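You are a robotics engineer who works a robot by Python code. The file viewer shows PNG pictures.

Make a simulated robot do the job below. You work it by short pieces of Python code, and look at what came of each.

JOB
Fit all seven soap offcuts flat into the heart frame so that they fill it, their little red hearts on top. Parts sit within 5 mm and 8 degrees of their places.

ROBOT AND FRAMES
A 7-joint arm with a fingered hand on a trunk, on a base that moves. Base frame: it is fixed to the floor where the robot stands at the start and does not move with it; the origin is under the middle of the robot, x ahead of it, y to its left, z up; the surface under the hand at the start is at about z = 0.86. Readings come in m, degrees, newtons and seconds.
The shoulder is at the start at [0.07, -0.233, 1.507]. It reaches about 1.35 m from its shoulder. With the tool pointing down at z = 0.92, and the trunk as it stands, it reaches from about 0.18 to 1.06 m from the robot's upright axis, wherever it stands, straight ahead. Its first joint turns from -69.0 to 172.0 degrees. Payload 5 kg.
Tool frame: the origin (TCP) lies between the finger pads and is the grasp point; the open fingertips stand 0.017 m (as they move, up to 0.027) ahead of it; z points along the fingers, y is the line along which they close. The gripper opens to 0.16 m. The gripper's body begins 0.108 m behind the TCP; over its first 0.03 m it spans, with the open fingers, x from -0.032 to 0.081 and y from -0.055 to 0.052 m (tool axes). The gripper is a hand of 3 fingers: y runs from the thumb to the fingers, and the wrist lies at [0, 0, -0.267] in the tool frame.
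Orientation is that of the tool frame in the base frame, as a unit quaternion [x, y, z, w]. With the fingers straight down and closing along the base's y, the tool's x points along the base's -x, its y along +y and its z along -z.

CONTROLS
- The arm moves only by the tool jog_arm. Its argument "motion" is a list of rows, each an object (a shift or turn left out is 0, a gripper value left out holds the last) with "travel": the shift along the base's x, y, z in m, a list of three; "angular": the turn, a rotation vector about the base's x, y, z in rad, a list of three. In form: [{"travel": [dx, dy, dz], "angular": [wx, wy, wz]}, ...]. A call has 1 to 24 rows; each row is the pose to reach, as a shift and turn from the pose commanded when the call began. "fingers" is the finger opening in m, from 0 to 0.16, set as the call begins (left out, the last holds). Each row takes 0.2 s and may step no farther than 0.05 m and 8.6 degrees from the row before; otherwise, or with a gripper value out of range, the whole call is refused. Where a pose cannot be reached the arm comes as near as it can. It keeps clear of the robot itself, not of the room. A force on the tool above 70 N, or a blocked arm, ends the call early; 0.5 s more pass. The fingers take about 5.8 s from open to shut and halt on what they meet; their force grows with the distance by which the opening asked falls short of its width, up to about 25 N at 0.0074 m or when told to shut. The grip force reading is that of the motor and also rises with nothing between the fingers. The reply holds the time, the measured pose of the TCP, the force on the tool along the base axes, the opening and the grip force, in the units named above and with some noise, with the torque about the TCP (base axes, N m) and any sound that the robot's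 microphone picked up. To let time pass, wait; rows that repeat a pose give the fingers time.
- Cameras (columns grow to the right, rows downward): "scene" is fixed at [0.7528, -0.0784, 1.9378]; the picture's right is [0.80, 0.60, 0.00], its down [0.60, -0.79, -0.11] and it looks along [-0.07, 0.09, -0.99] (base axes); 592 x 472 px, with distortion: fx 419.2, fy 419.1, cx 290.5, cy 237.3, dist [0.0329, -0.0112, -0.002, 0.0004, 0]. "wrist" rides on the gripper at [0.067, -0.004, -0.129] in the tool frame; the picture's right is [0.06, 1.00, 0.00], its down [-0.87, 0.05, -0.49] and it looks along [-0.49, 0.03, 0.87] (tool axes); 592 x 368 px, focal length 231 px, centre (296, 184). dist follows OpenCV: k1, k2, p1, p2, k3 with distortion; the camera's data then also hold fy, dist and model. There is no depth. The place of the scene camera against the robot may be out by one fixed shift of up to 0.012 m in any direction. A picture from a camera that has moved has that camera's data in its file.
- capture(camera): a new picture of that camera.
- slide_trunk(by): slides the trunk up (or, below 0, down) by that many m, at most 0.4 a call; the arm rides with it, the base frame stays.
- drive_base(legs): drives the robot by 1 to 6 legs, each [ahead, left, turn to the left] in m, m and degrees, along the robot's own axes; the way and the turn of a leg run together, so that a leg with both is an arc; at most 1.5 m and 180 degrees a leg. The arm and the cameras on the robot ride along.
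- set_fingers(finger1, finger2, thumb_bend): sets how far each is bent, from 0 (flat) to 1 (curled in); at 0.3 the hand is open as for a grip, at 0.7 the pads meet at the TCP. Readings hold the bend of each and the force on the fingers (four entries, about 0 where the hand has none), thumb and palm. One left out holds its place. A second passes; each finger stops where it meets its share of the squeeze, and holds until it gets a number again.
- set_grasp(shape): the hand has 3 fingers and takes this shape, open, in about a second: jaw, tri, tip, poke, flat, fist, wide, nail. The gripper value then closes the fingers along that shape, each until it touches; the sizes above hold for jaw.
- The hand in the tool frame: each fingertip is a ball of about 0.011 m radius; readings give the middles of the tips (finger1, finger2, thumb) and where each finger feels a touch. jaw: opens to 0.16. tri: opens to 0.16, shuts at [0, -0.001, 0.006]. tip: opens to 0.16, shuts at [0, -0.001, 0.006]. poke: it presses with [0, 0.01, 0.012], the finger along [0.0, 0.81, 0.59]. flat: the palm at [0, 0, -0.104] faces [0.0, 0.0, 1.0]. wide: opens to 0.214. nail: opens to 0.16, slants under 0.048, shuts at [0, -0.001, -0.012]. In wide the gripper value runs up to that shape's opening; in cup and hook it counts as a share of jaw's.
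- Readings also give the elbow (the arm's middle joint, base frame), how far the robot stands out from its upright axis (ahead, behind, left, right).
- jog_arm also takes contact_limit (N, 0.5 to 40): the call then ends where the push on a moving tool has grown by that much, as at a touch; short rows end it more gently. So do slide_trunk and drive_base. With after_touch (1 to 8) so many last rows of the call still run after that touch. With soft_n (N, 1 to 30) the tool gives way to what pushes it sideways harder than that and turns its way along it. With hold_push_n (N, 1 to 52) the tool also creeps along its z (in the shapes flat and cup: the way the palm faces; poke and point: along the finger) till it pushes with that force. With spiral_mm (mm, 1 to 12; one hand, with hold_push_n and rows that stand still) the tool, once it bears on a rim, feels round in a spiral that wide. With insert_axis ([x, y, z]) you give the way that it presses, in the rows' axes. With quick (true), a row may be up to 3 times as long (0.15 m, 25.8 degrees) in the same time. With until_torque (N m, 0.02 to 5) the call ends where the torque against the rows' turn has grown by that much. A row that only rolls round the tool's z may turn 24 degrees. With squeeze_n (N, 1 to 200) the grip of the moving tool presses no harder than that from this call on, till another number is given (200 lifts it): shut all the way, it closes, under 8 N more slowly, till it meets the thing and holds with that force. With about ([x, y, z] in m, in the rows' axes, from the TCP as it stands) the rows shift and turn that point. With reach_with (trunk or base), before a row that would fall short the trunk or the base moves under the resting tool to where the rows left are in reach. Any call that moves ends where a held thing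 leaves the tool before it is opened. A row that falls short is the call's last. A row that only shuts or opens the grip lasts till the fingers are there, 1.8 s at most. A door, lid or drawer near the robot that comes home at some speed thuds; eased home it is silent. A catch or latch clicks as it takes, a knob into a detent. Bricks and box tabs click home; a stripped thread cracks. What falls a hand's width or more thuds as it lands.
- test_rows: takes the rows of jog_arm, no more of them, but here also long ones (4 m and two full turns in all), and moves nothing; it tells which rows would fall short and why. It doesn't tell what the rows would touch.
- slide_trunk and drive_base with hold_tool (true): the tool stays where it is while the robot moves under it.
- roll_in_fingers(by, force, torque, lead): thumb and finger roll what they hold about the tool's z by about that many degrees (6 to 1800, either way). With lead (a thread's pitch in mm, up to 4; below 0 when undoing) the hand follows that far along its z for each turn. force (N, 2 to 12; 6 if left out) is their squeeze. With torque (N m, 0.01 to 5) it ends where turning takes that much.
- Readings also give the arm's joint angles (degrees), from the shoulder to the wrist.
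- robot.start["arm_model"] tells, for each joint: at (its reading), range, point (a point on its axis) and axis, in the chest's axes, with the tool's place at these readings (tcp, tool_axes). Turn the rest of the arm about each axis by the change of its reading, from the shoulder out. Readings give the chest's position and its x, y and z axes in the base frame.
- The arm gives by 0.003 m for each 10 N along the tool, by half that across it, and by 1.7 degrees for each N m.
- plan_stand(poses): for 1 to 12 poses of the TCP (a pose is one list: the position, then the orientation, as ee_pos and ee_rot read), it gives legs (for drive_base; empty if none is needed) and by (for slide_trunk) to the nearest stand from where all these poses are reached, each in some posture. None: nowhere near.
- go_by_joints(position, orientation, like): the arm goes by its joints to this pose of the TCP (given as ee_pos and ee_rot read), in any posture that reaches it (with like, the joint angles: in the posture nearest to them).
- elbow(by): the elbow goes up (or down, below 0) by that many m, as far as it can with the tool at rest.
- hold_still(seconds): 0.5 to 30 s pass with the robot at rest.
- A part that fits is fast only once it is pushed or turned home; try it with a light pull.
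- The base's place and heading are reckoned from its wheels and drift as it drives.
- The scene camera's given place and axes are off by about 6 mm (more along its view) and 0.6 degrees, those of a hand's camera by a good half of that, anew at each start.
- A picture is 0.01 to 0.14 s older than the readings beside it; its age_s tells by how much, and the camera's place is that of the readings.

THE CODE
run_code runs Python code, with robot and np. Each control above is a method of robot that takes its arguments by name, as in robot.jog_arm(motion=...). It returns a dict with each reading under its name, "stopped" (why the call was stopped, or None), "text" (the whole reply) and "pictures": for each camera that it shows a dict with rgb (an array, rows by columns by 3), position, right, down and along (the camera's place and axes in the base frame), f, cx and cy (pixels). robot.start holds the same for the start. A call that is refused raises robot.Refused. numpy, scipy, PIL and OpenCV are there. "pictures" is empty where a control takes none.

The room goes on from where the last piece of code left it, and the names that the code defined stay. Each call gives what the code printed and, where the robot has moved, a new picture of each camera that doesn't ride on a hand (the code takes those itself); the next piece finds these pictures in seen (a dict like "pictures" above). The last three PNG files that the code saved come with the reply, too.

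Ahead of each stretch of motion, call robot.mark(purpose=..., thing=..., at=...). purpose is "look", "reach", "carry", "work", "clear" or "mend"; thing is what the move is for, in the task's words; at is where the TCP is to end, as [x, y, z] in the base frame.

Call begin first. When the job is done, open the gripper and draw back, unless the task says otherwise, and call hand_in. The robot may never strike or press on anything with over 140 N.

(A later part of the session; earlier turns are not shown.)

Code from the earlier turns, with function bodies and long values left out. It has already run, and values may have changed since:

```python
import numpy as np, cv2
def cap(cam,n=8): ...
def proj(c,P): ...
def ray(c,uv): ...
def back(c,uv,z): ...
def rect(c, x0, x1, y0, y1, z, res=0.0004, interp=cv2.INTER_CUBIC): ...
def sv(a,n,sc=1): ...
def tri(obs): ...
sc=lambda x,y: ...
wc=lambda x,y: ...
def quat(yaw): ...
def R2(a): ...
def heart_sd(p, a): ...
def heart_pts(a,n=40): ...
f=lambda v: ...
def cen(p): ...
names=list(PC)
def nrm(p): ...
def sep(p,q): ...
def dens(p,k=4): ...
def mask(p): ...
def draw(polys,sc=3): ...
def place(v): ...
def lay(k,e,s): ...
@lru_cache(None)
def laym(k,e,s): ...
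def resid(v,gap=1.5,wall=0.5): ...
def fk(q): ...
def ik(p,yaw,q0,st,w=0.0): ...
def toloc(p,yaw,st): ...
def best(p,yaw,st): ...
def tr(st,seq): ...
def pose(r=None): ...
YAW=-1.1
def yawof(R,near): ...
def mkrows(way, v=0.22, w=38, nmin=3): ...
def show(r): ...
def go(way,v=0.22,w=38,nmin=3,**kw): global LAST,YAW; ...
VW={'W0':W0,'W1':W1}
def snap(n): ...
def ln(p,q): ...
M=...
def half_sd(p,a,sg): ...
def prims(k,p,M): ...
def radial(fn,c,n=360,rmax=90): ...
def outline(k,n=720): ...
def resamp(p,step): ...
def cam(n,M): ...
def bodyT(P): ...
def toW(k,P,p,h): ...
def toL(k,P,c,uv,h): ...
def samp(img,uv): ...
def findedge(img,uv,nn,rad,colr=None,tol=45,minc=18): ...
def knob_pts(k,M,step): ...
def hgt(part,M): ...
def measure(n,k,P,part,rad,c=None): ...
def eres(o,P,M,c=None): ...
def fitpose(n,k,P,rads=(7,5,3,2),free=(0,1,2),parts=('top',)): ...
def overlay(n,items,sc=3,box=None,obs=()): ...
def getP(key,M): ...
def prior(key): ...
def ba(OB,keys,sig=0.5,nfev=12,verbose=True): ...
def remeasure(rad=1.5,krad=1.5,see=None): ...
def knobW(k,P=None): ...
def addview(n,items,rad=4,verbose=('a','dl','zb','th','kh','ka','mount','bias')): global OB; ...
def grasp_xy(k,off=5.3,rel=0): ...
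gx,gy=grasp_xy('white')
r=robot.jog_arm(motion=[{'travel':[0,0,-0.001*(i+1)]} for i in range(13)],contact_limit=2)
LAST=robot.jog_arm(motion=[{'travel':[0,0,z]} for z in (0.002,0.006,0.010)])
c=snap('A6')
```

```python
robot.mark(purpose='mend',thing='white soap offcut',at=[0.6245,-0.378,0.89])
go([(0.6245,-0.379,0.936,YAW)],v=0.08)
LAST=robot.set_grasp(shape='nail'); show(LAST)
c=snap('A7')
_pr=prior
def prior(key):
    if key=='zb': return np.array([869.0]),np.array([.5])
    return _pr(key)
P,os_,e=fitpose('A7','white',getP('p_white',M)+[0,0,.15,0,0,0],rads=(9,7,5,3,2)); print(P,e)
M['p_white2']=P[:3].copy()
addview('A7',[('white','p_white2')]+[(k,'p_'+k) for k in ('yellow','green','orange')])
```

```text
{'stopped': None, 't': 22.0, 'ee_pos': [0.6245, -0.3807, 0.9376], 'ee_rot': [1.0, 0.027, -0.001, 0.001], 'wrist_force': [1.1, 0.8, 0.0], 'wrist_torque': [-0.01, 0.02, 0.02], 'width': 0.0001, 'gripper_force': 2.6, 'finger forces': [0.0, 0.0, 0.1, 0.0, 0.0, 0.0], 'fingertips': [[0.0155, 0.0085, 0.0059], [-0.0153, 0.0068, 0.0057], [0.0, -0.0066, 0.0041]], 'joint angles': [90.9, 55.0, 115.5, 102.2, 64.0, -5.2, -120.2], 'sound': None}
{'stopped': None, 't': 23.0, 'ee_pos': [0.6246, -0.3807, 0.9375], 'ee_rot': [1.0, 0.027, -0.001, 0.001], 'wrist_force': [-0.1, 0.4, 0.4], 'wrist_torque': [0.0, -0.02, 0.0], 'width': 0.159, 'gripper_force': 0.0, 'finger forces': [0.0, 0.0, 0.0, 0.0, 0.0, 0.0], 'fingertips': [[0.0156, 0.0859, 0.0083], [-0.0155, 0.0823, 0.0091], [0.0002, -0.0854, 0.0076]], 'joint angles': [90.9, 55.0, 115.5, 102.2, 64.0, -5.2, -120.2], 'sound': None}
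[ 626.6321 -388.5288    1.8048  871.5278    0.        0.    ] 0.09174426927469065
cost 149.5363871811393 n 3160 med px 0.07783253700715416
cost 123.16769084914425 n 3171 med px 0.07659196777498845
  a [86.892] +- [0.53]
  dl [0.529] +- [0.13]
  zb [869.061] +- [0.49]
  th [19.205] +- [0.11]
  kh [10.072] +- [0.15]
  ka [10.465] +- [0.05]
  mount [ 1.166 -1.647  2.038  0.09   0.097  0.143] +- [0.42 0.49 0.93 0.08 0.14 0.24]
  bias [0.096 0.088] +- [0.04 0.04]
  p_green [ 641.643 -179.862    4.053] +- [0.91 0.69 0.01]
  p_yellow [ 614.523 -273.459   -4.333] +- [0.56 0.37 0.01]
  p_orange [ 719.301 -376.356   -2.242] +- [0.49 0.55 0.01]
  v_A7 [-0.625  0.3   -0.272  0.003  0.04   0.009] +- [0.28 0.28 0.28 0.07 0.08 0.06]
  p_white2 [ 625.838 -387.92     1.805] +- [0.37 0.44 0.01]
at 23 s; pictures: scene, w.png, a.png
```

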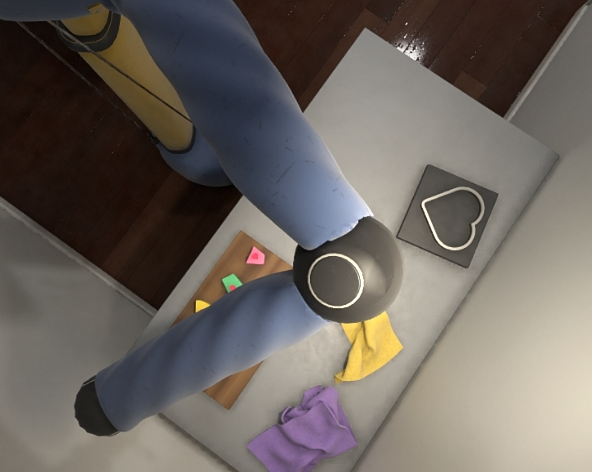

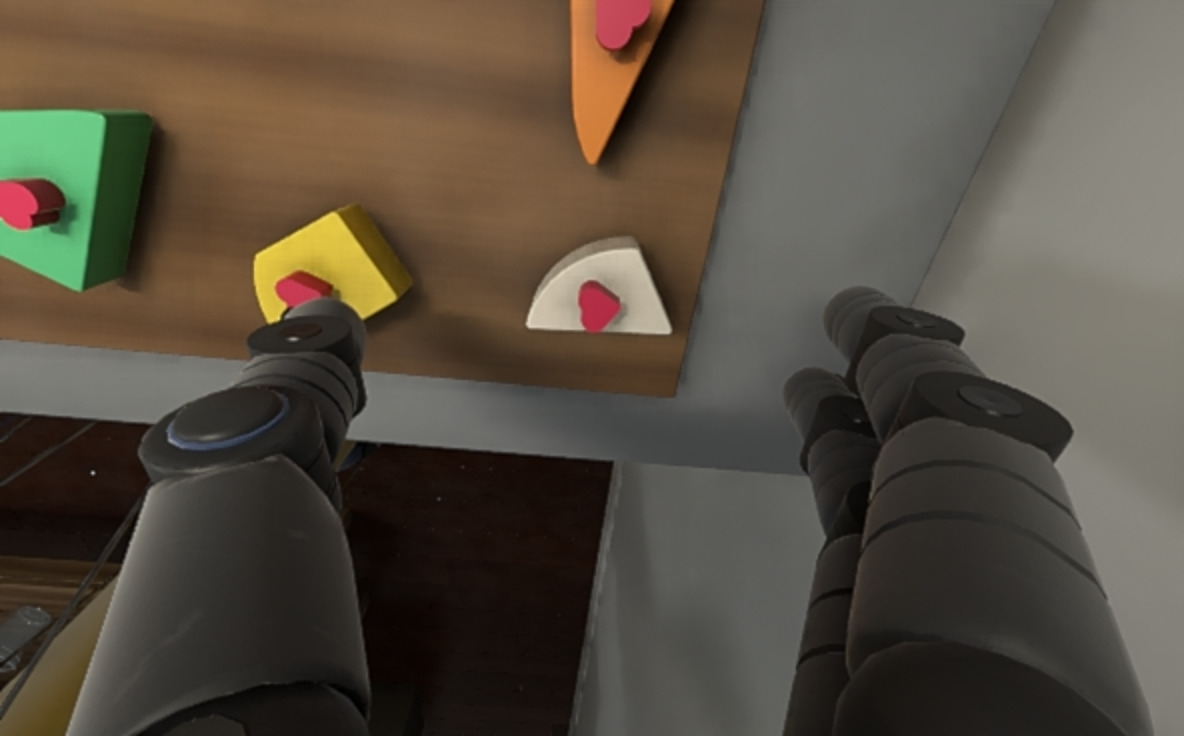

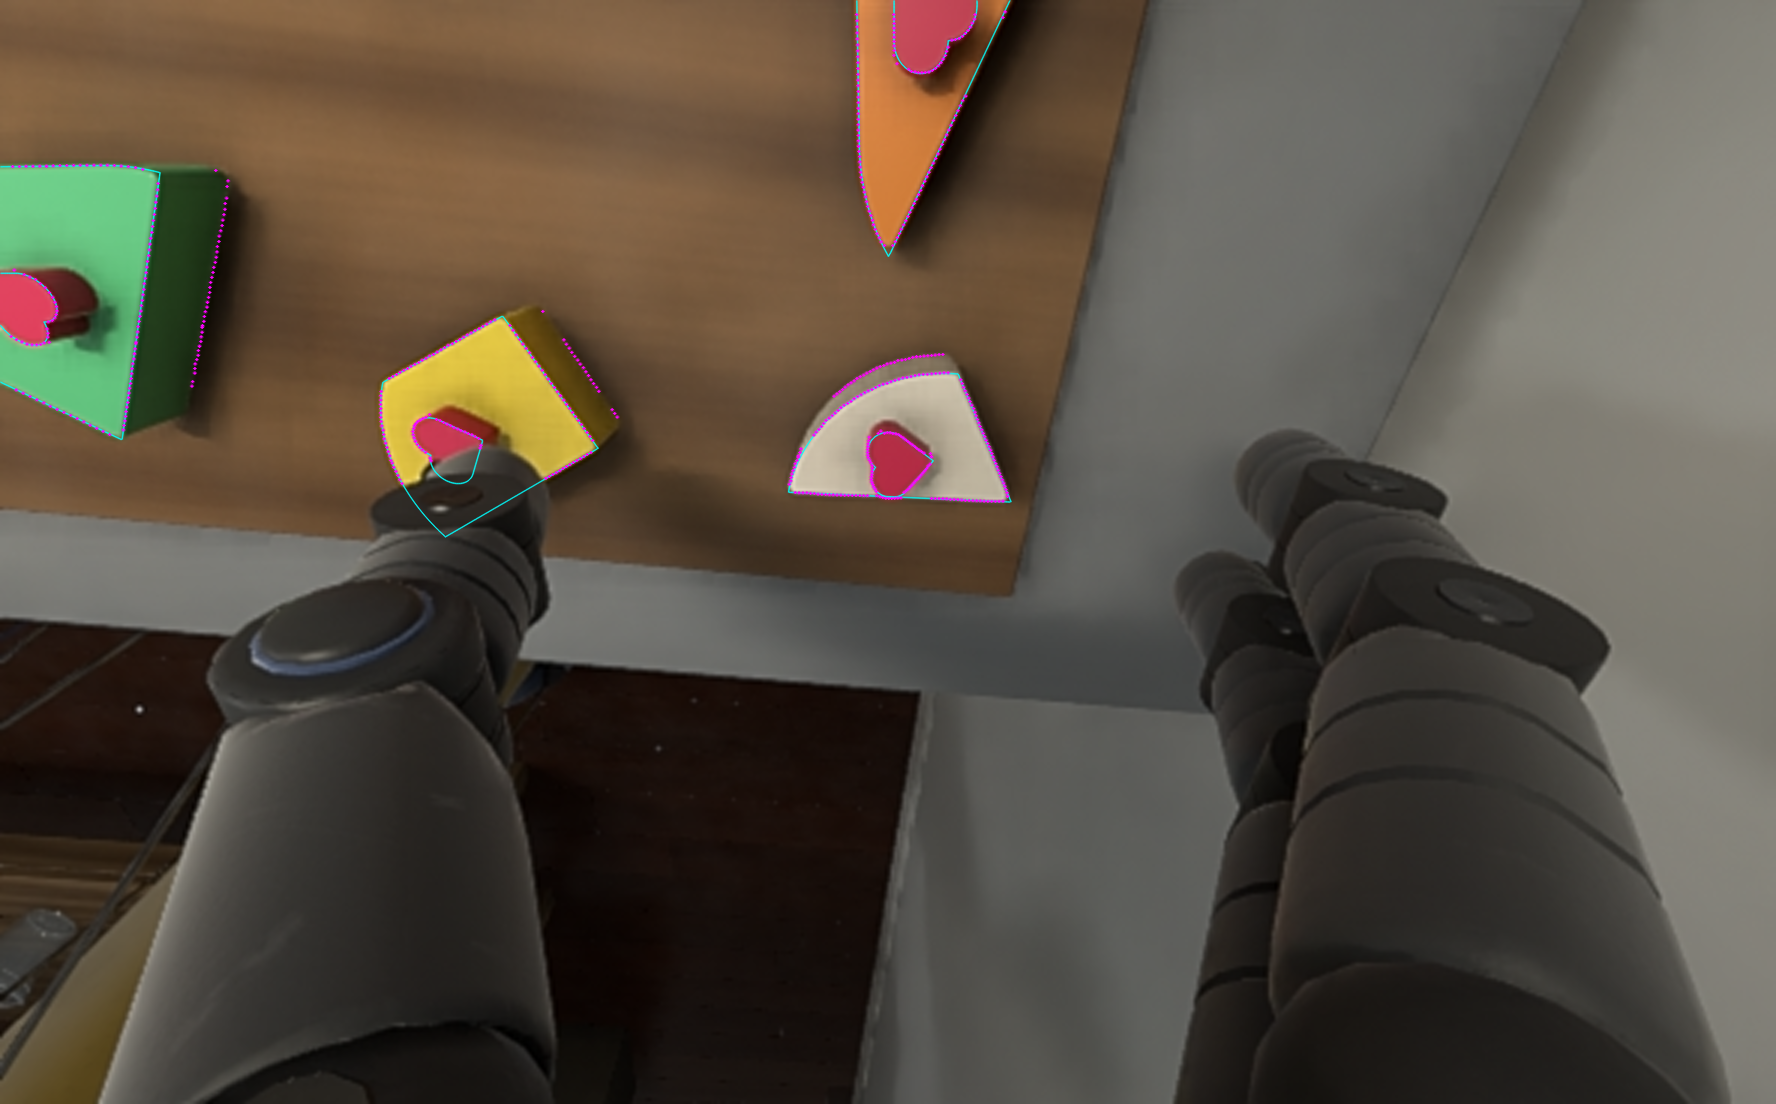

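```python
CUR={k:'p_'+k for k in names}; CUR['white']='p_white2'
def knobW(k,P=None):
    P=getP(CUR[k],M) if P is None else P
    return toW(k,P,M['k_'+k][None,:2],M['th'][0])[0],np.degrees(P[2])
CMD=np.array([0.6245,-0.379,0.936])
def jog(rows,**kw):
    global LAST,CMD,YAW
    LAST=robot.jog_arm(motion=rows,**kw)
    CMD=pose()[0] if (LAST['stopped'] or 'hold_push_n' in kw or 'soft_n' in kw) else CMD+rows[-1].get('travel',[0,0,0])
    YAW=yawof(pose()[1],YAW+np.degrees(rows[-1].get('angular',[0,0,0])[2])); show(LAST); print('  touch',LAST.get('touch'),'err mm',((pose()[0]-CMD)*1000).round(1),'yaw',round(YAW,2)); return LAST
def go(way,v=0.22,w=38,nmin=3,usecmd=True,**kw):
    rows=mkrows(way,v,w,nmin); assert len(rows)<=24,len(rows)
    if usecmd:
        e=pose()[0]-CMD
        for i,r in enumerate(rows): r['travel']=[float(x) for x in r['travel']+e*(i+1)/len(rows)]
    t=robot.test_rows(motion=rows)['text']; assert t.startswith('every'),t
    return jog(rows,**kw)
gx,gy=grasp_xy('white'); print(gx,gy)
go([(*gx,0.926,gy)],v=0.05,nmin=8,fingers=0.018)
c=snap('A8'); sv(c['rgb'][110:260,180:420]*1.3,'b.png',5)
```

```text
[ 0.6231 -0.3807] 193.40576339339054
{'stopped': None, 't': 25.1, 'ee_pos': [0.6226, -0.3817, 0.9277], 'ee_rot': [0.993, 0.116, 0.0, -0.003], 'wrist_force': [0.8, 0.1, 0.0], 'wrist_torque': [-0.02, -0.03, -0.01], 'width': 0.0419, 'gripper_force': 0.1, 'finger forces': [0.1, 0.0, 0.0, 0.1, 0.0, 0.0], 'fingertips': [[0.015, 0.0244, -0.0117], [-0.0149, 0.0239, -0.0119], [0.001, -0.0364, -0.0109]], 'joint angles': [88.8, 55.2, 117.2, 101.4, 64.6, -5.8, -130.0], 'sound': None}
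  touch None err mm [-0.5 -1.   1.7] yaw 193.33
at 26 s; pictures: scene, w.png, b.png
```

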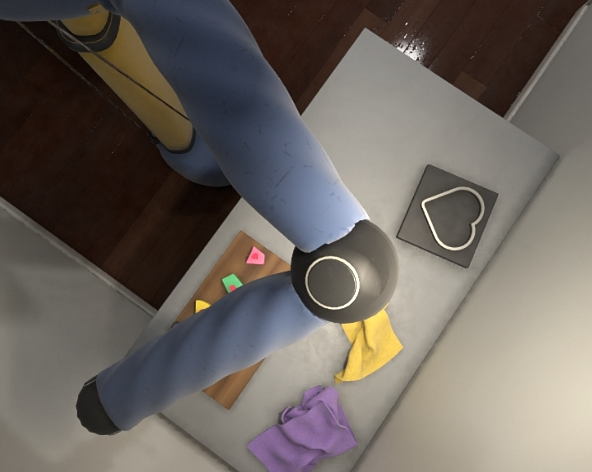

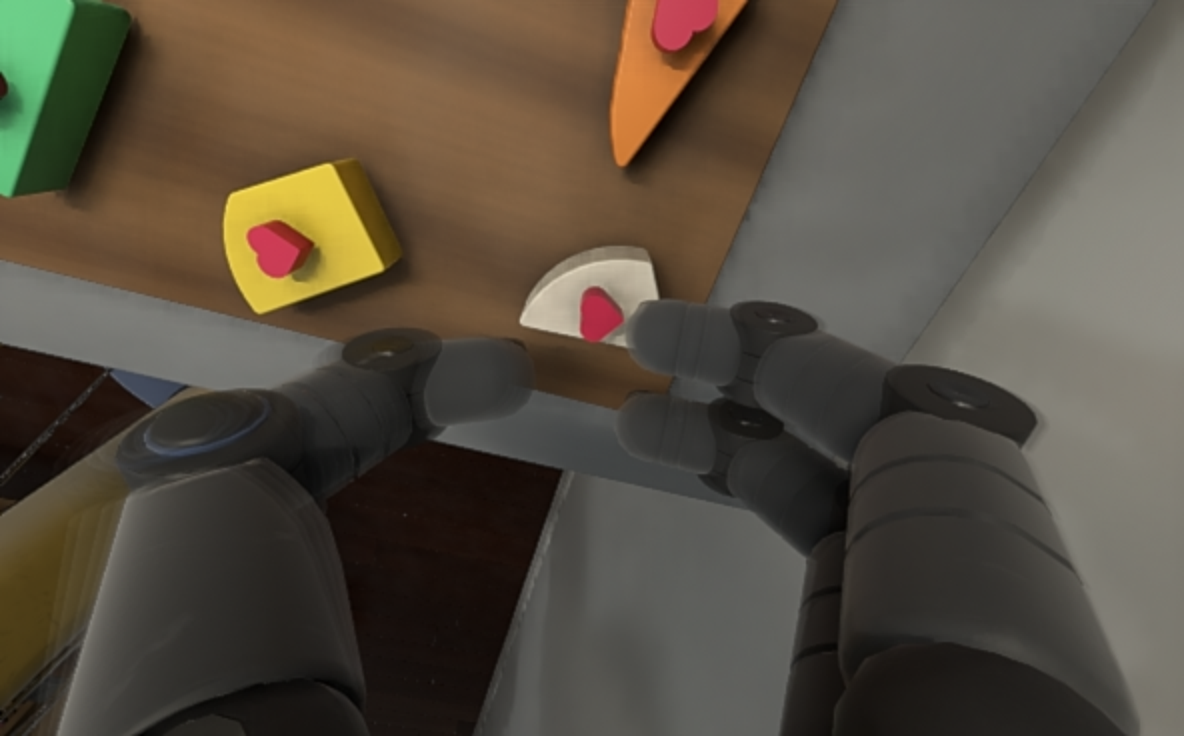

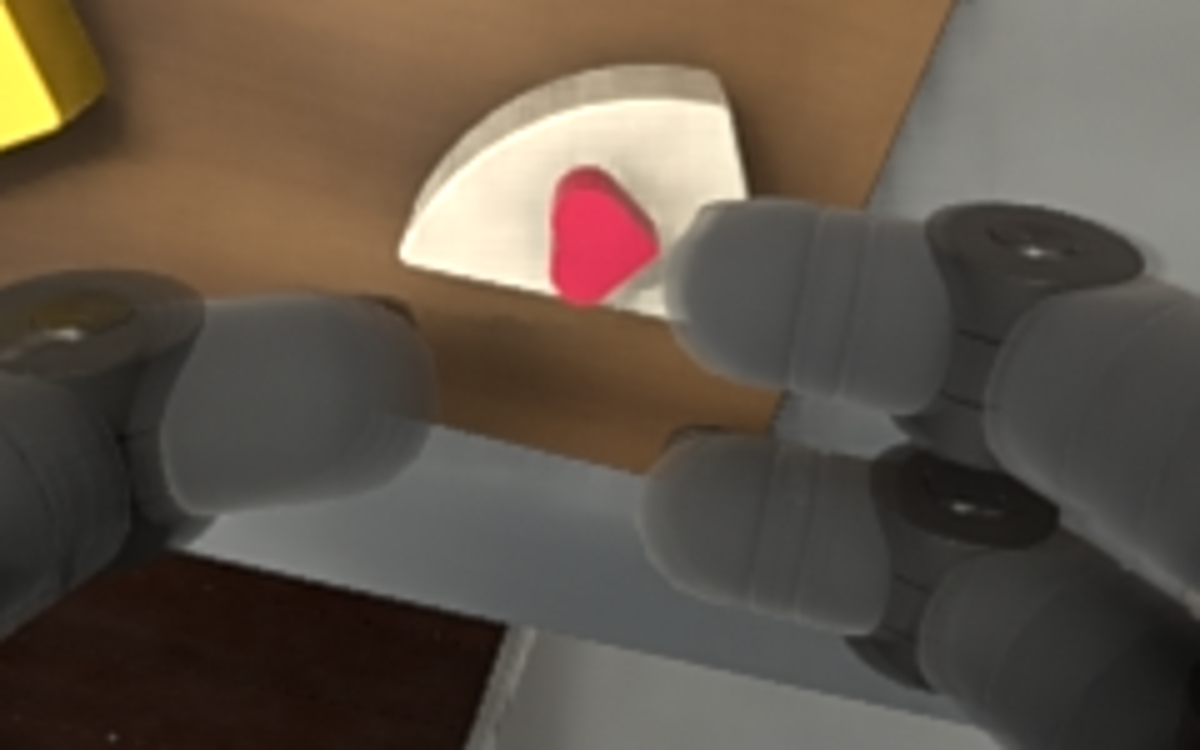

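```python
CMD=pose()[0]
go([(*gx,0.902,gy)],v=0.07)
c=snap('A9'); sv(c['rgb'][110:260,180:420]*1.3,'b.png',5)
```

```text
{'stopped': None, 't': 26.9, 'ee_pos': [0.6245, -0.3805, 0.9014], 'ee_rot': [0.993, 0.115, 0.001, -0.001], 'wrist_force': [0.9, -0.4, -0.5], 'wrist_torque': [-0.02, 0.01, 0.02], 'width': 0.0188, 'gripper_force': 0.0, 'finger forces': [0.0, 0.1, 0.0, 0.0, 0.1, 0.1], 'fingertips': [[0.0153, 0.0198, -0.0123], [-0.015, 0.0189, -0.0122], [-0.0003, -0.0218, -0.0127]], 'joint angles': [87.3, 55.9, 121.0, 100.2, 61.9, -6.8, -129.3], 'sound': None}
  touch None err mm [ 1.4  0.2 -0.6] yaw 193.21
at 27 s; pictures: scene, w.png, b.png
```

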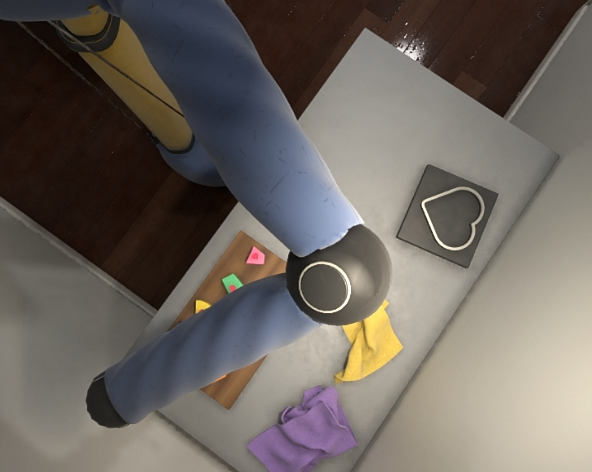

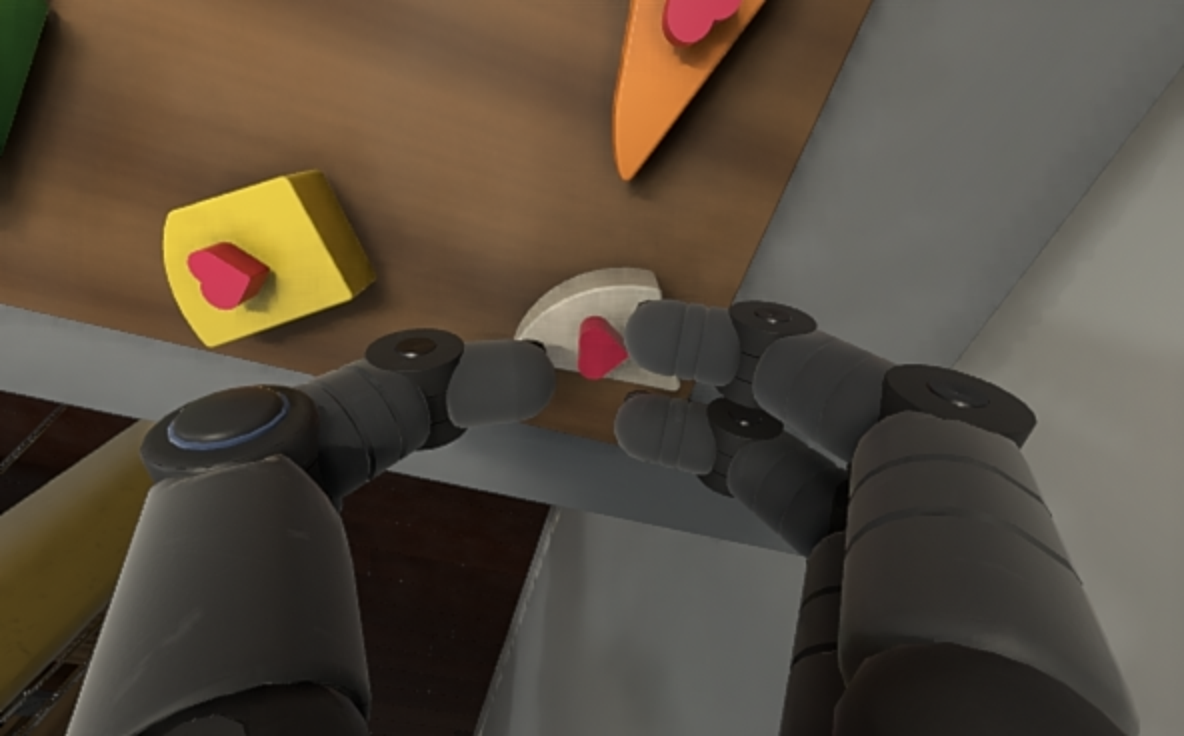

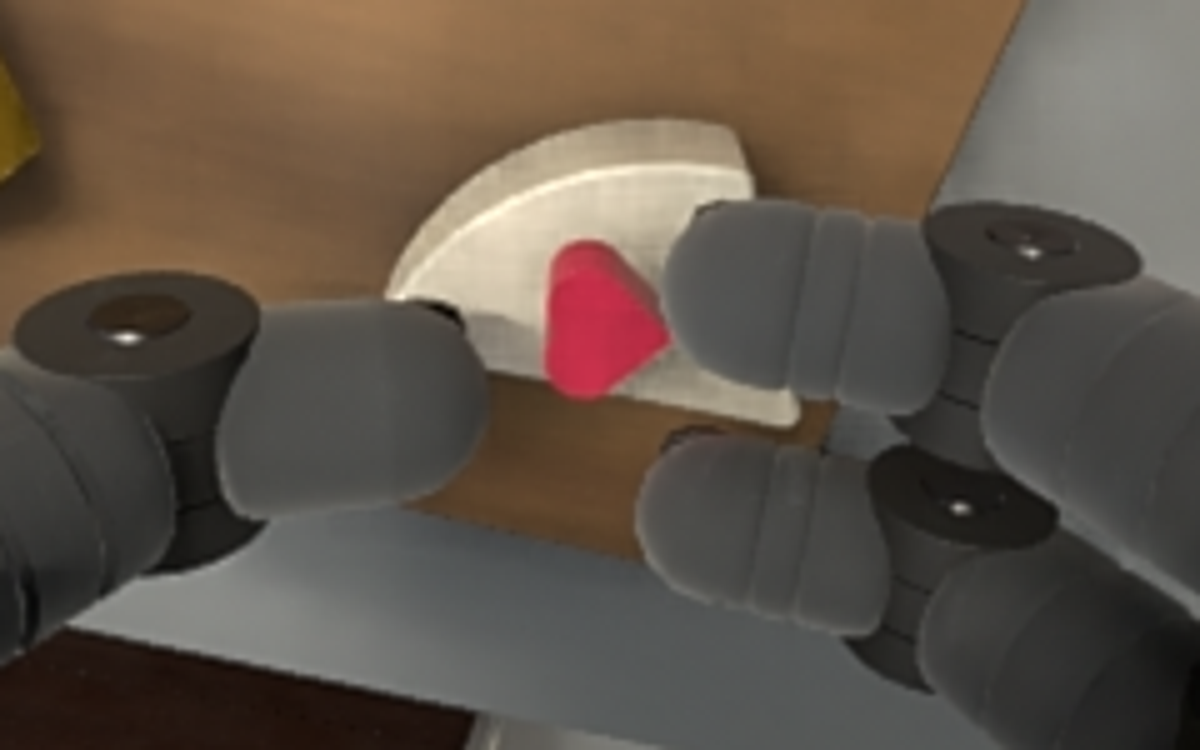

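```python
def intool(W,r=None):
    p,R=pose(r); return R.inv().apply(W-p)*1000
P,os_,e=fitpose('A9','white',getP('p_white2',M),rads=(3,2),parts=('top','knob','bot')); print(P,e,intool(knobW('white',P)[0]))
kw,an=knobW('white',P); tg=kw[:2]+R2(np.radians(an))@[0.0053,0]; d=tg-pose()[0][:2]; print(d)
zs=[-.003,-.006,-.008]+[-.009-.001*i for i in range(11)]
jog([{'travel':[*(d*min(1,(i+1)/3)),z]} for i,z in enumerate(zs)],contact_limit=3)
c=snap('A10'); sv(c['rgb'][110:260,180:420]*1.3,'b.png',5)
```

```text
[ 625.276  -388.6435    1.8077  869.0612    0.        0.    ] 0.11079520392556919 [-2.1006  5.8058 13.1189]
[-0.0019 -0.001 ]
{'stopped': "stopped in row 12: the force on the tool changed by as much as was asked; the commanded pose now lies on the row's line, as far along as the tool got", 't': 29.8, 'ee_pos': [0.6224, -0.3807, 0.8867], 'ee_rot': [0.993, 0.115, 0.001, 0.0], 'wrist_force': [1.0, -0.9, 0.3], 'wrist_torque': [-0.02, -0.04, 0.01], 'width': 0.018, 'gripper_force': 0.0, 'finger forces': [0.4, 0.4, 0.0, 0.0, 0.2, 0.0], 'fingertips': [[0.0156, 0.0199, -0.0112], [-0.0148, 0.0195, -0.0106], [-0.0003, -0.0218, -0.0127]], 'joint angles': [86.3, 56.6, 123.1, 99.3, 60.5, -7.2, -129.1], 'sound': None}
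  touch [[0.0147, 0.0191, -0.0004], [-0.0133, 0.0181, -0.0012], None] err mm [0. 0. 0.] yaw 193.21
at 30 s; pictures: scene, w.png, b.png
```

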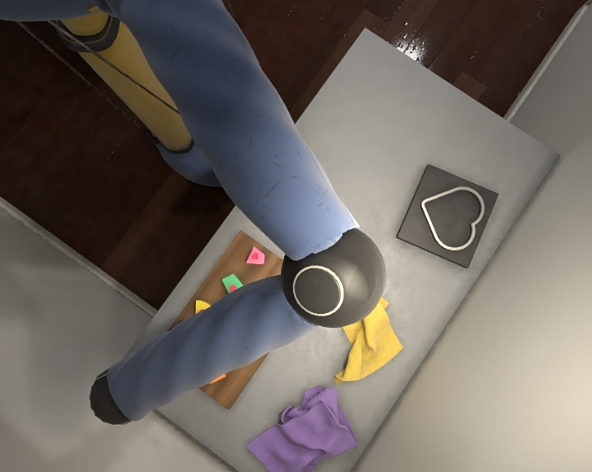

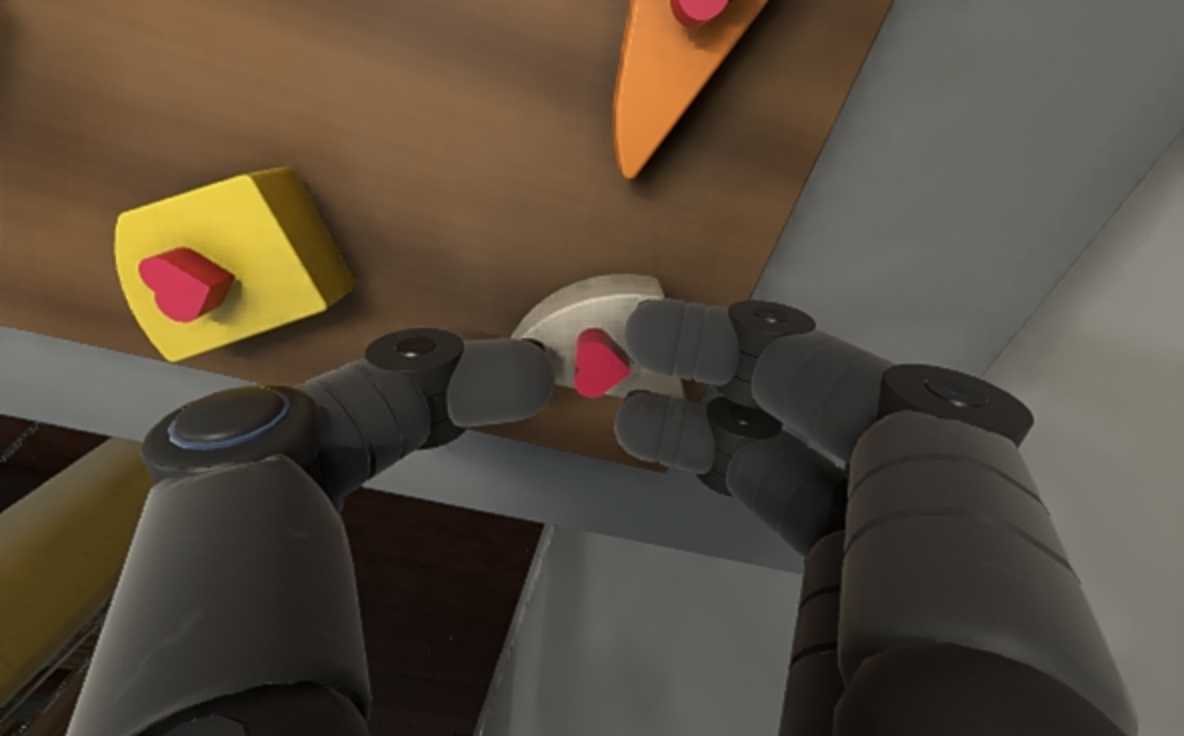

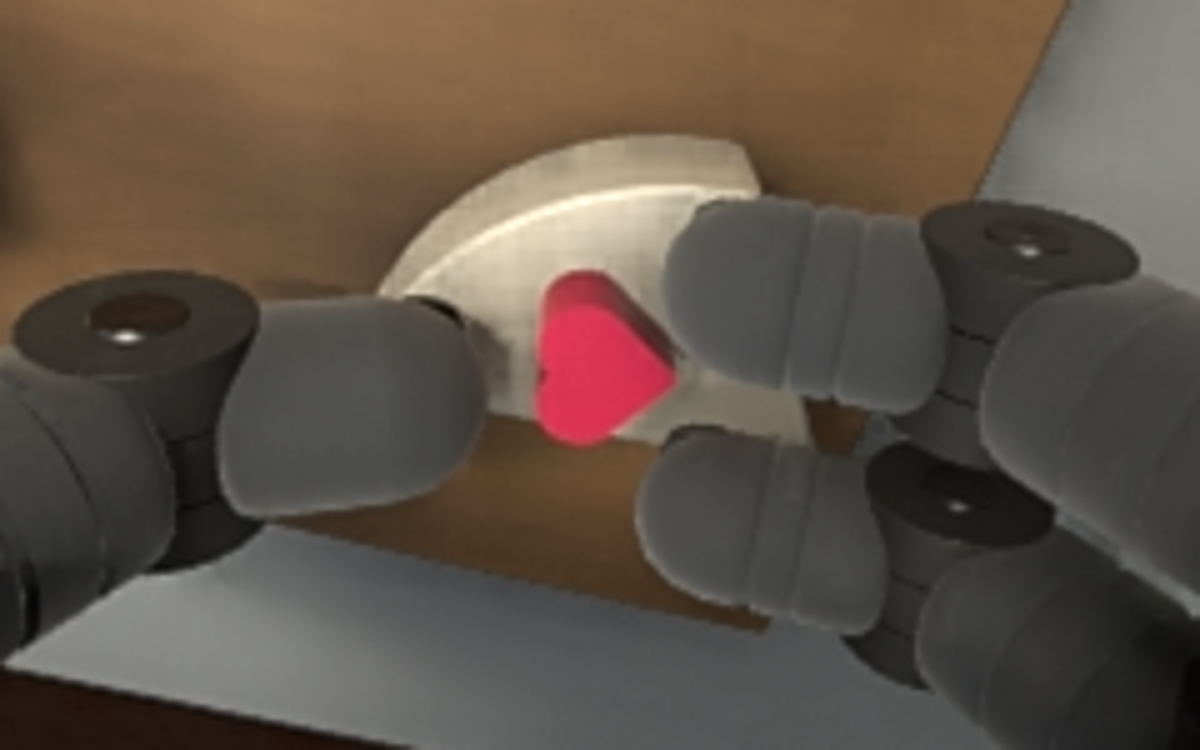

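```python
jog([{'travel':[0,0,0]}],fingers=0.0,squeeze_n=6,hold_push_n=2.5)
c=snap('A11'); sv(c['rgb'][110:260,180:420]*1.3,'b.png',5)
```

```text
{'stopped': None, 't': 31.3, 'ee_pos': [0.6224, -0.3809, 0.8863], 'ee_rot': [0.993, 0.115, 0.001, 0.0], 'wrist_force': [0.1, -0.1, 0.9], 'wrist_torque': [-0.04, -0.03, -0.03], 'width': 0.0032, 'gripper_force': 6.2, 'finger forces': [4.9, 0.1, 0.0, 0.0, 3.5, 0.0], 'fingertips': [[0.0145, 0.0118, -0.0123], [-0.0151, 0.0078, -0.0128], [-0.0008, -0.0141, -0.0143]], 'joint angles': [86.2, 56.6, 123.2, 99.3, 60.5, -7.2, -129.1], 'sound': None}
  touch [[0.0108, 0.0077, -0.0027], None, [0.0008, -0.0048, -0.0122]] err mm [0. 0. 0.] yaw 193.21
at 31 s; pictures: scene, w.png, b.png
```

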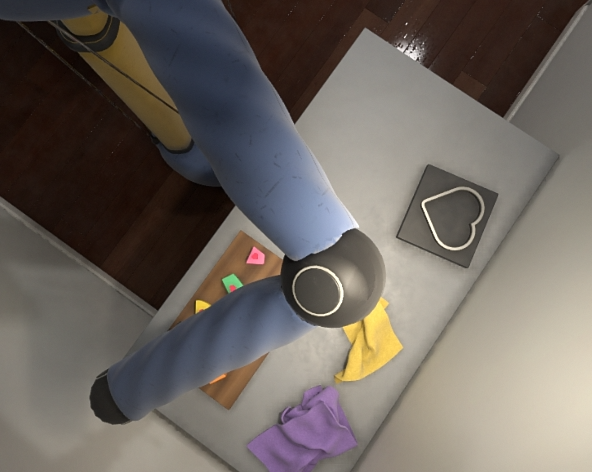

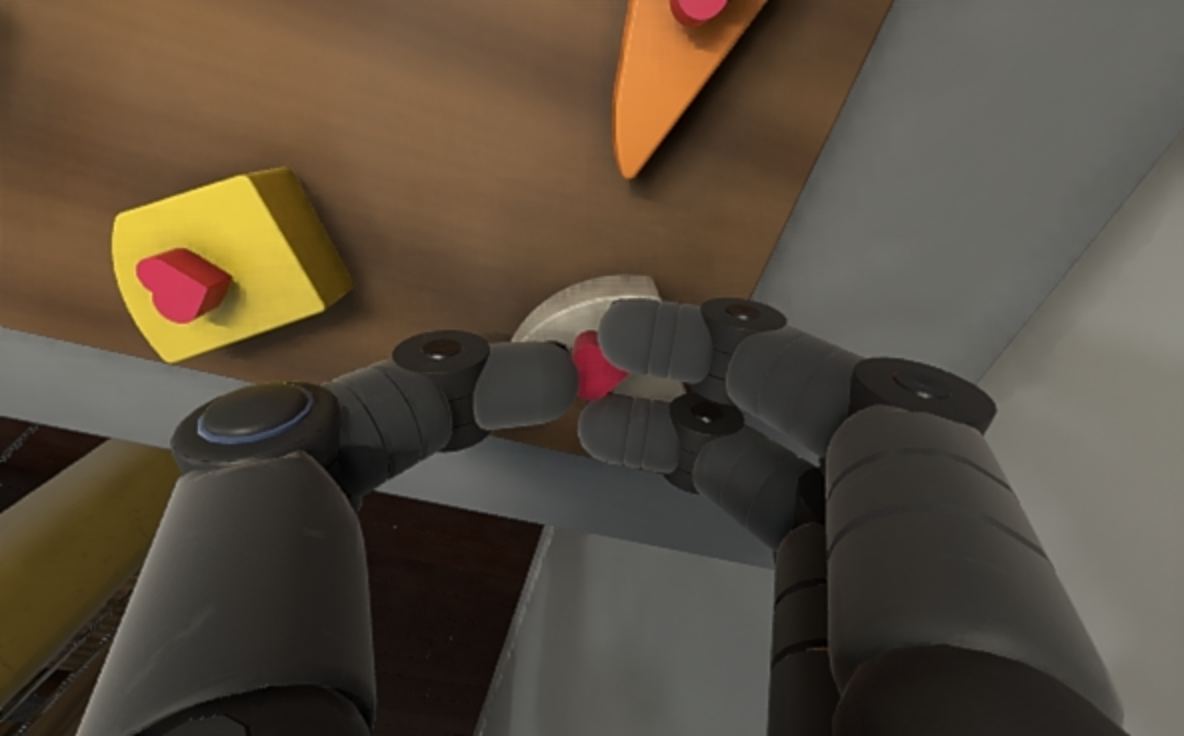

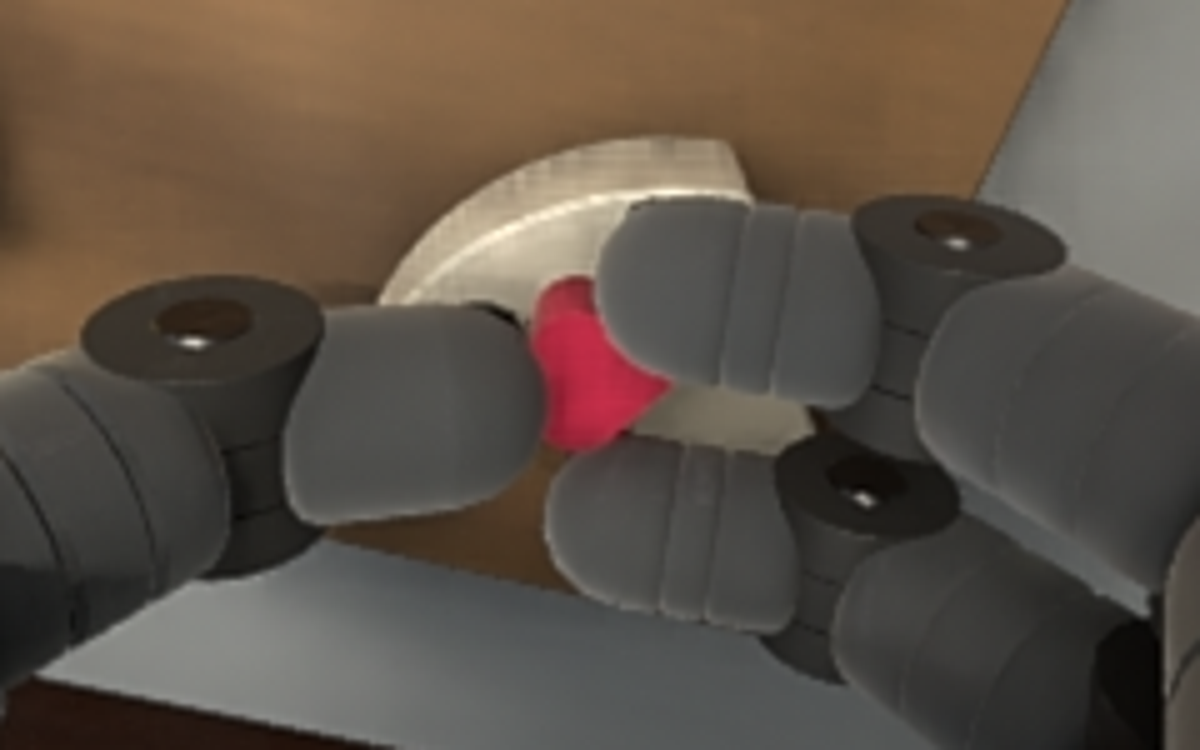

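```python
print(LAST['text'])
for n,key in (('A3','p_white'),('A4','p_white'),('A5','p_white'),('A10','p_white2'),('A11','p_white2')):
    P,os_,e=fitpose(n,'white',getP(key,M),rads=(4,3,2,1.5),parts=('top','knob','bot')); print(n,P,e,intool(knobW('white',P)[0],VW[n]['read']))
sv(overlay(n,[('white',P)],8,(230,370,120,240),os_),'a.png')
```

```text
t: 31.3
ee_pos: [0.6224, -0.3809, 0.8863]
ee_rot: [0.993, 0.115, 0.001, 0.0]
wrist_force: [0.1, -0.1, 0.9]
wrist_torque: [-0.04, -0.03, -0.03]
width: 0.0032
gripper_force: 6.2
shape: nail
bend: [0.74, 0.75, 0.6]
finger forces: [4.9, 0.1, 0.0, 0.0, 3.5, 0.0]
fingertips: [[0.0145, 0.0118, -0.0123], [-0.0151, 0.0078, -0.0128], [-0.0008, -0.0141, -0.0143]]
touch: [[0.0108, 0.0077, -0.0027], -, [0.0008, -0.0048, -0.0122]]
joint angles: [86.2, 56.6, 123.2, 99.3, 60.5, -7.2, -129.1]
elbow: [0.7696, -0.0426, 1.4659]
joints allow a turn about the tool's z of: [320.0, -50.0]
trunk travel left (down, up): [-0.894, 0.046]
robot x, y, heading: [0.0479, 0.2977, 38.9]
stands out: [0.451, 0.28, 0.28, 0.97]
chest position: [0.0585, 0.2912, 1.5026]
chest axes: [[0.7793, 0.6267, -0.0018], [-0.6267, 0.7793, 0.0067], [0.0056, -0.0041, 1.0]]
A3 [ 627.386  -385.4078    1.6296  869.0612    0.        0.    ] 0.13774170834438065 [ 2.5374  5.7383 22.4398]
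A4 [ 626.719  -385.0068    1.6228  869.0612    0.        0.    ] 0.17283430549751824 [ 1.323   4.8716 18.3405]
A5 [ 626.6314 -384.5826    1.7601  869.0612    0.        0.    ] 0.22074341455215155 [ 0.2907  5.66   18.7442]
A10 [ 626.0101 -387.4426    1.8005  869.0612    0.        0.    ] 0.13243678401654932 [ 1.0278  5.0601 -1.5631]
A11 [ 625.3308 -386.9152    1.8562  869.0612    0.        0.    ] 0.23529145504584964 [ 0.4052  4.2533 -1.9645]
at 31 s; pictures: a.png
```

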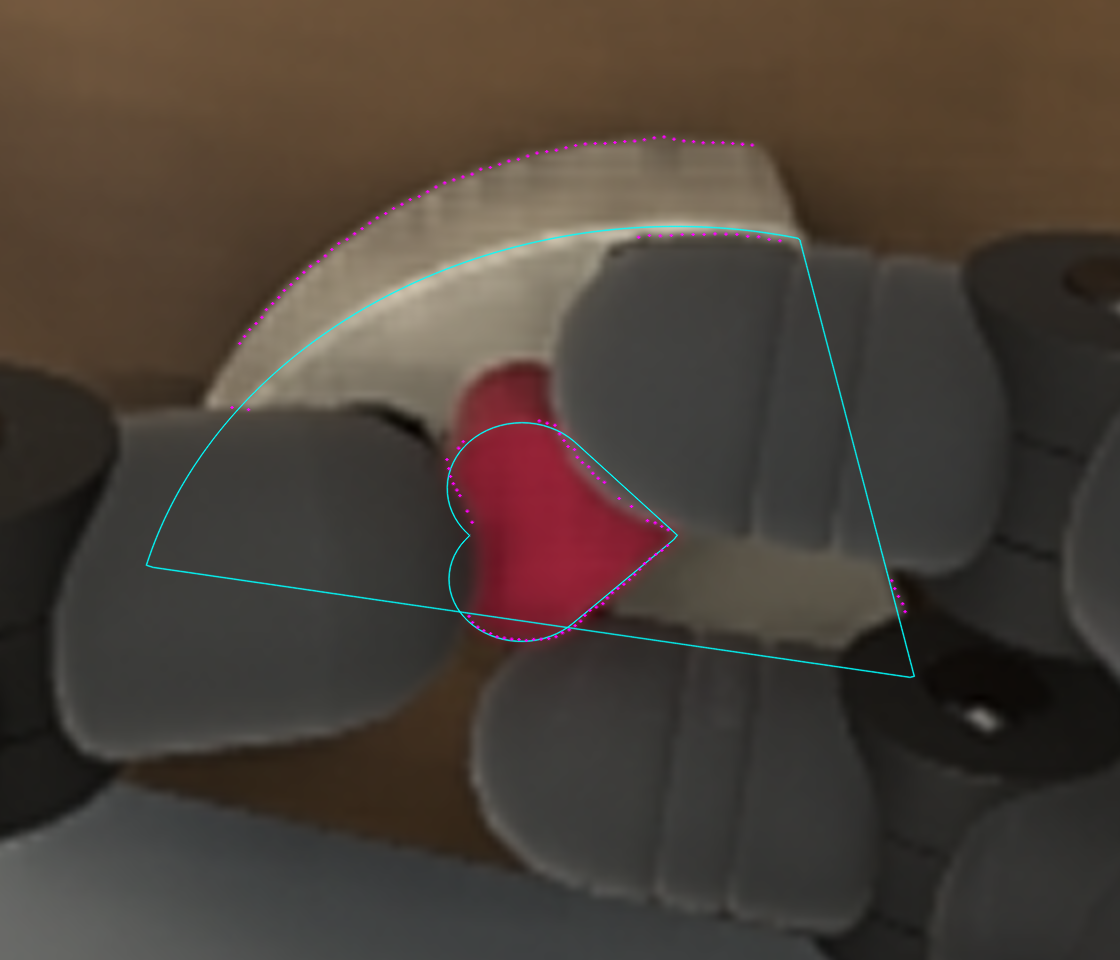

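```python
robot.mark(purpose='carry',thing='white soap offcut',at=[1.01,0.24,0.89])
jog([{'travel':[0,0,z]} for z in (0.002,0.006,0.010)])
c=snap('A12'); sv(c['rgb'][110:260,180:420]*1.3,'b.png',5)
```

```text
{'stopped': None, 't': 32.2, 'ee_pos': [0.621, -0.3804, 0.8965], 'ee_rot': [0.993, 0.115, 0.001, -0.001], 'wrist_force': [1.2, 0.3, -1.1], 'wrist_torque': [0.0, 0.01, 0.02], 'width': 0.0015, 'gripper_force': 3.4, 'finger forces': [2.6, 0.1, 0.1, 0.1, 2.3, 0.0], 'fingertips': [[0.0148, 0.0125, -0.0105], [-0.0151, 0.0078, -0.0128], [-0.0001, -0.0148, -0.0126]], 'joint angles': [86.8, 56.2, 121.8, 100.0, 61.5, -7.1, -129.4], 'sound': None}
  touch [[0.0076, 0.0065, -0.0087], None, [0.0009, -0.0043, -0.0095]] err mm [-1.4  0.5  0.2] yaw 193.21
at 32 s; pictures: scene, w.png, b.png
```

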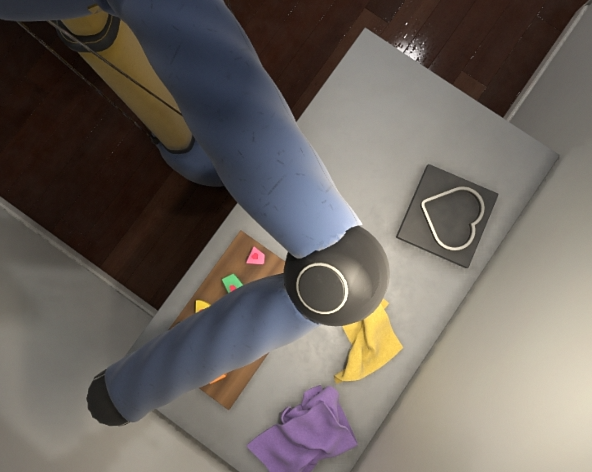

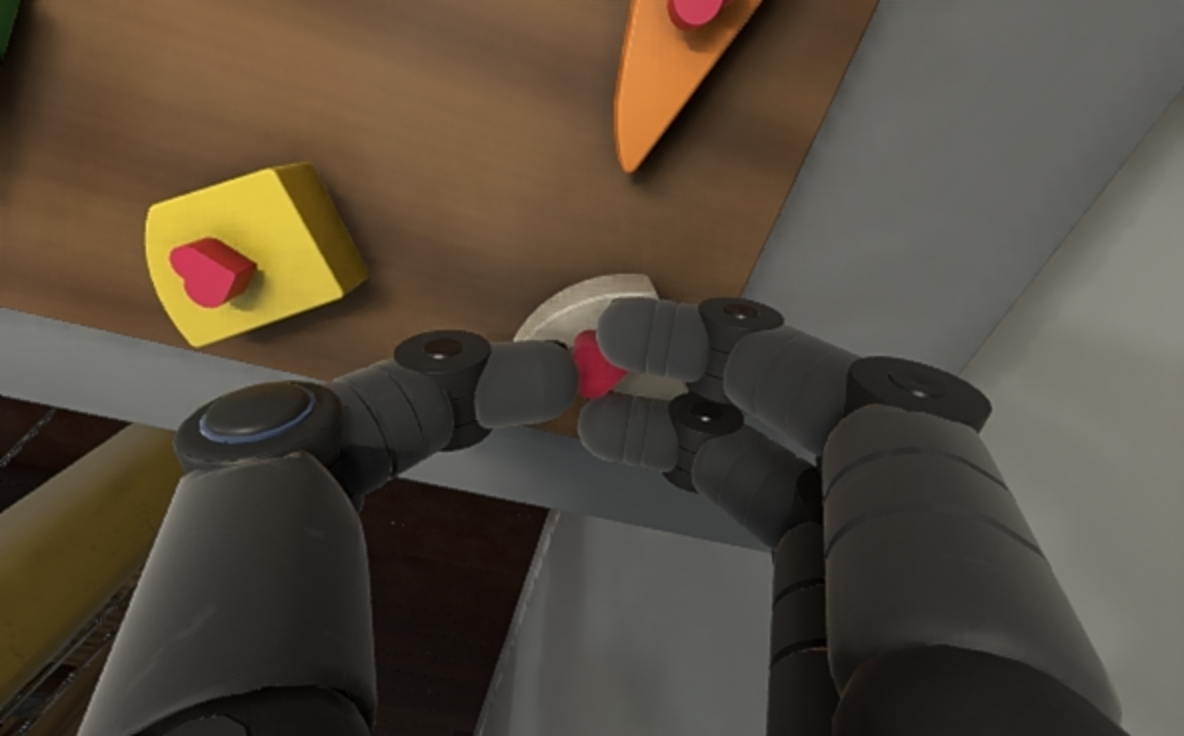

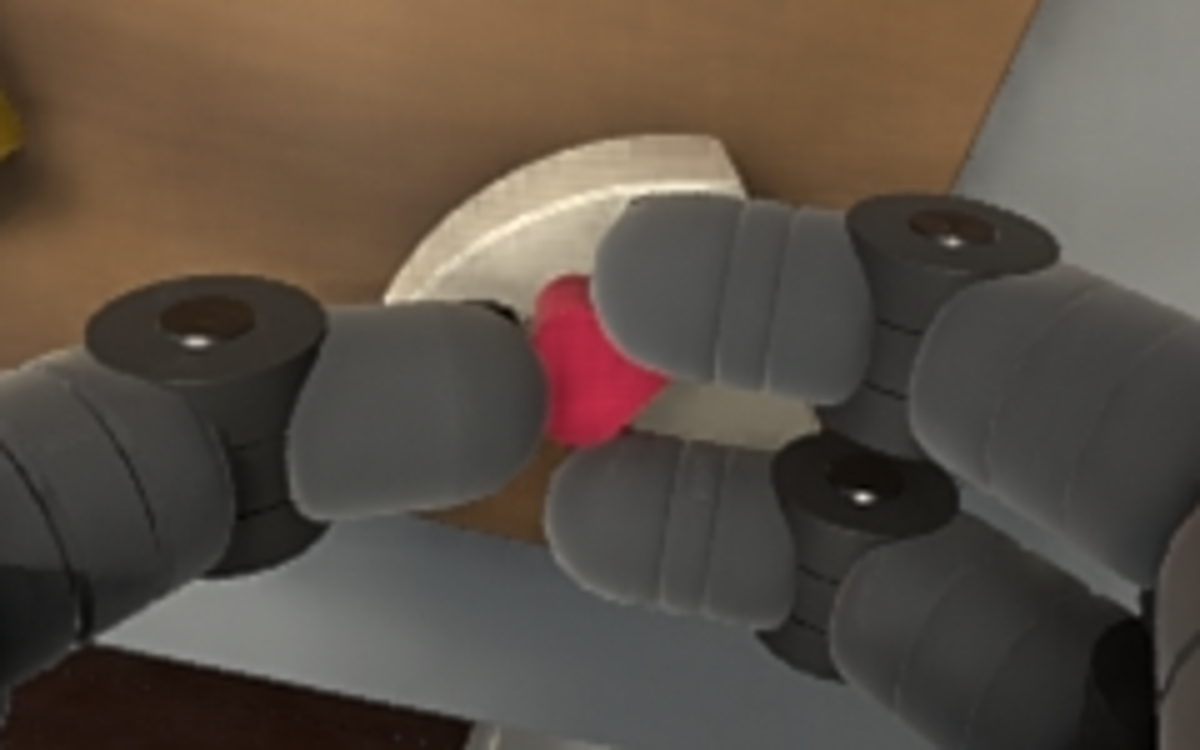

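```python
go([(0.622,-0.379,0.925,YAW),(0.64,-0.36,0.938,YAW-6)],v=0.08)
c=snap('A13'); sv(np.vstack([VW[n]['rgb'][125:225,220:380]*1.3 for n in ('A12','A13')]),'b.png',6)
```

```text
{'stopped': None, 't': 33.9, 'ee_pos': [0.6381, -0.3594, 0.938], 'ee_rot': [0.998, 0.065, -0.001, 0.003], 'wrist_force': [-0.5, -0.3, 0.7], 'wrist_torque': [0.03, 0.01, -0.01], 'width': 0.0015, 'gripper_force': 3.4, 'finger forces': [3.0, 0.2, 0.1, 0.1, 2.8, 0.1], 'fingertips': [[0.0148, 0.0125, -0.0105], [-0.0151, 0.0078, -0.0128], [-0.0001, -0.0148, -0.0126]], 'joint angles': [90.5, 52.2, 115.6, 103.6, 64.1, -6.0, -123.0], 'sound': None}
  touch [[0.0092, 0.0059, -0.0069], None, [0.0014, -0.0052, -0.0103]] err mm [-1.9  0.6  0. ] yaw 187.45
at 34 s; pictures: scene, w.png, b.png
```

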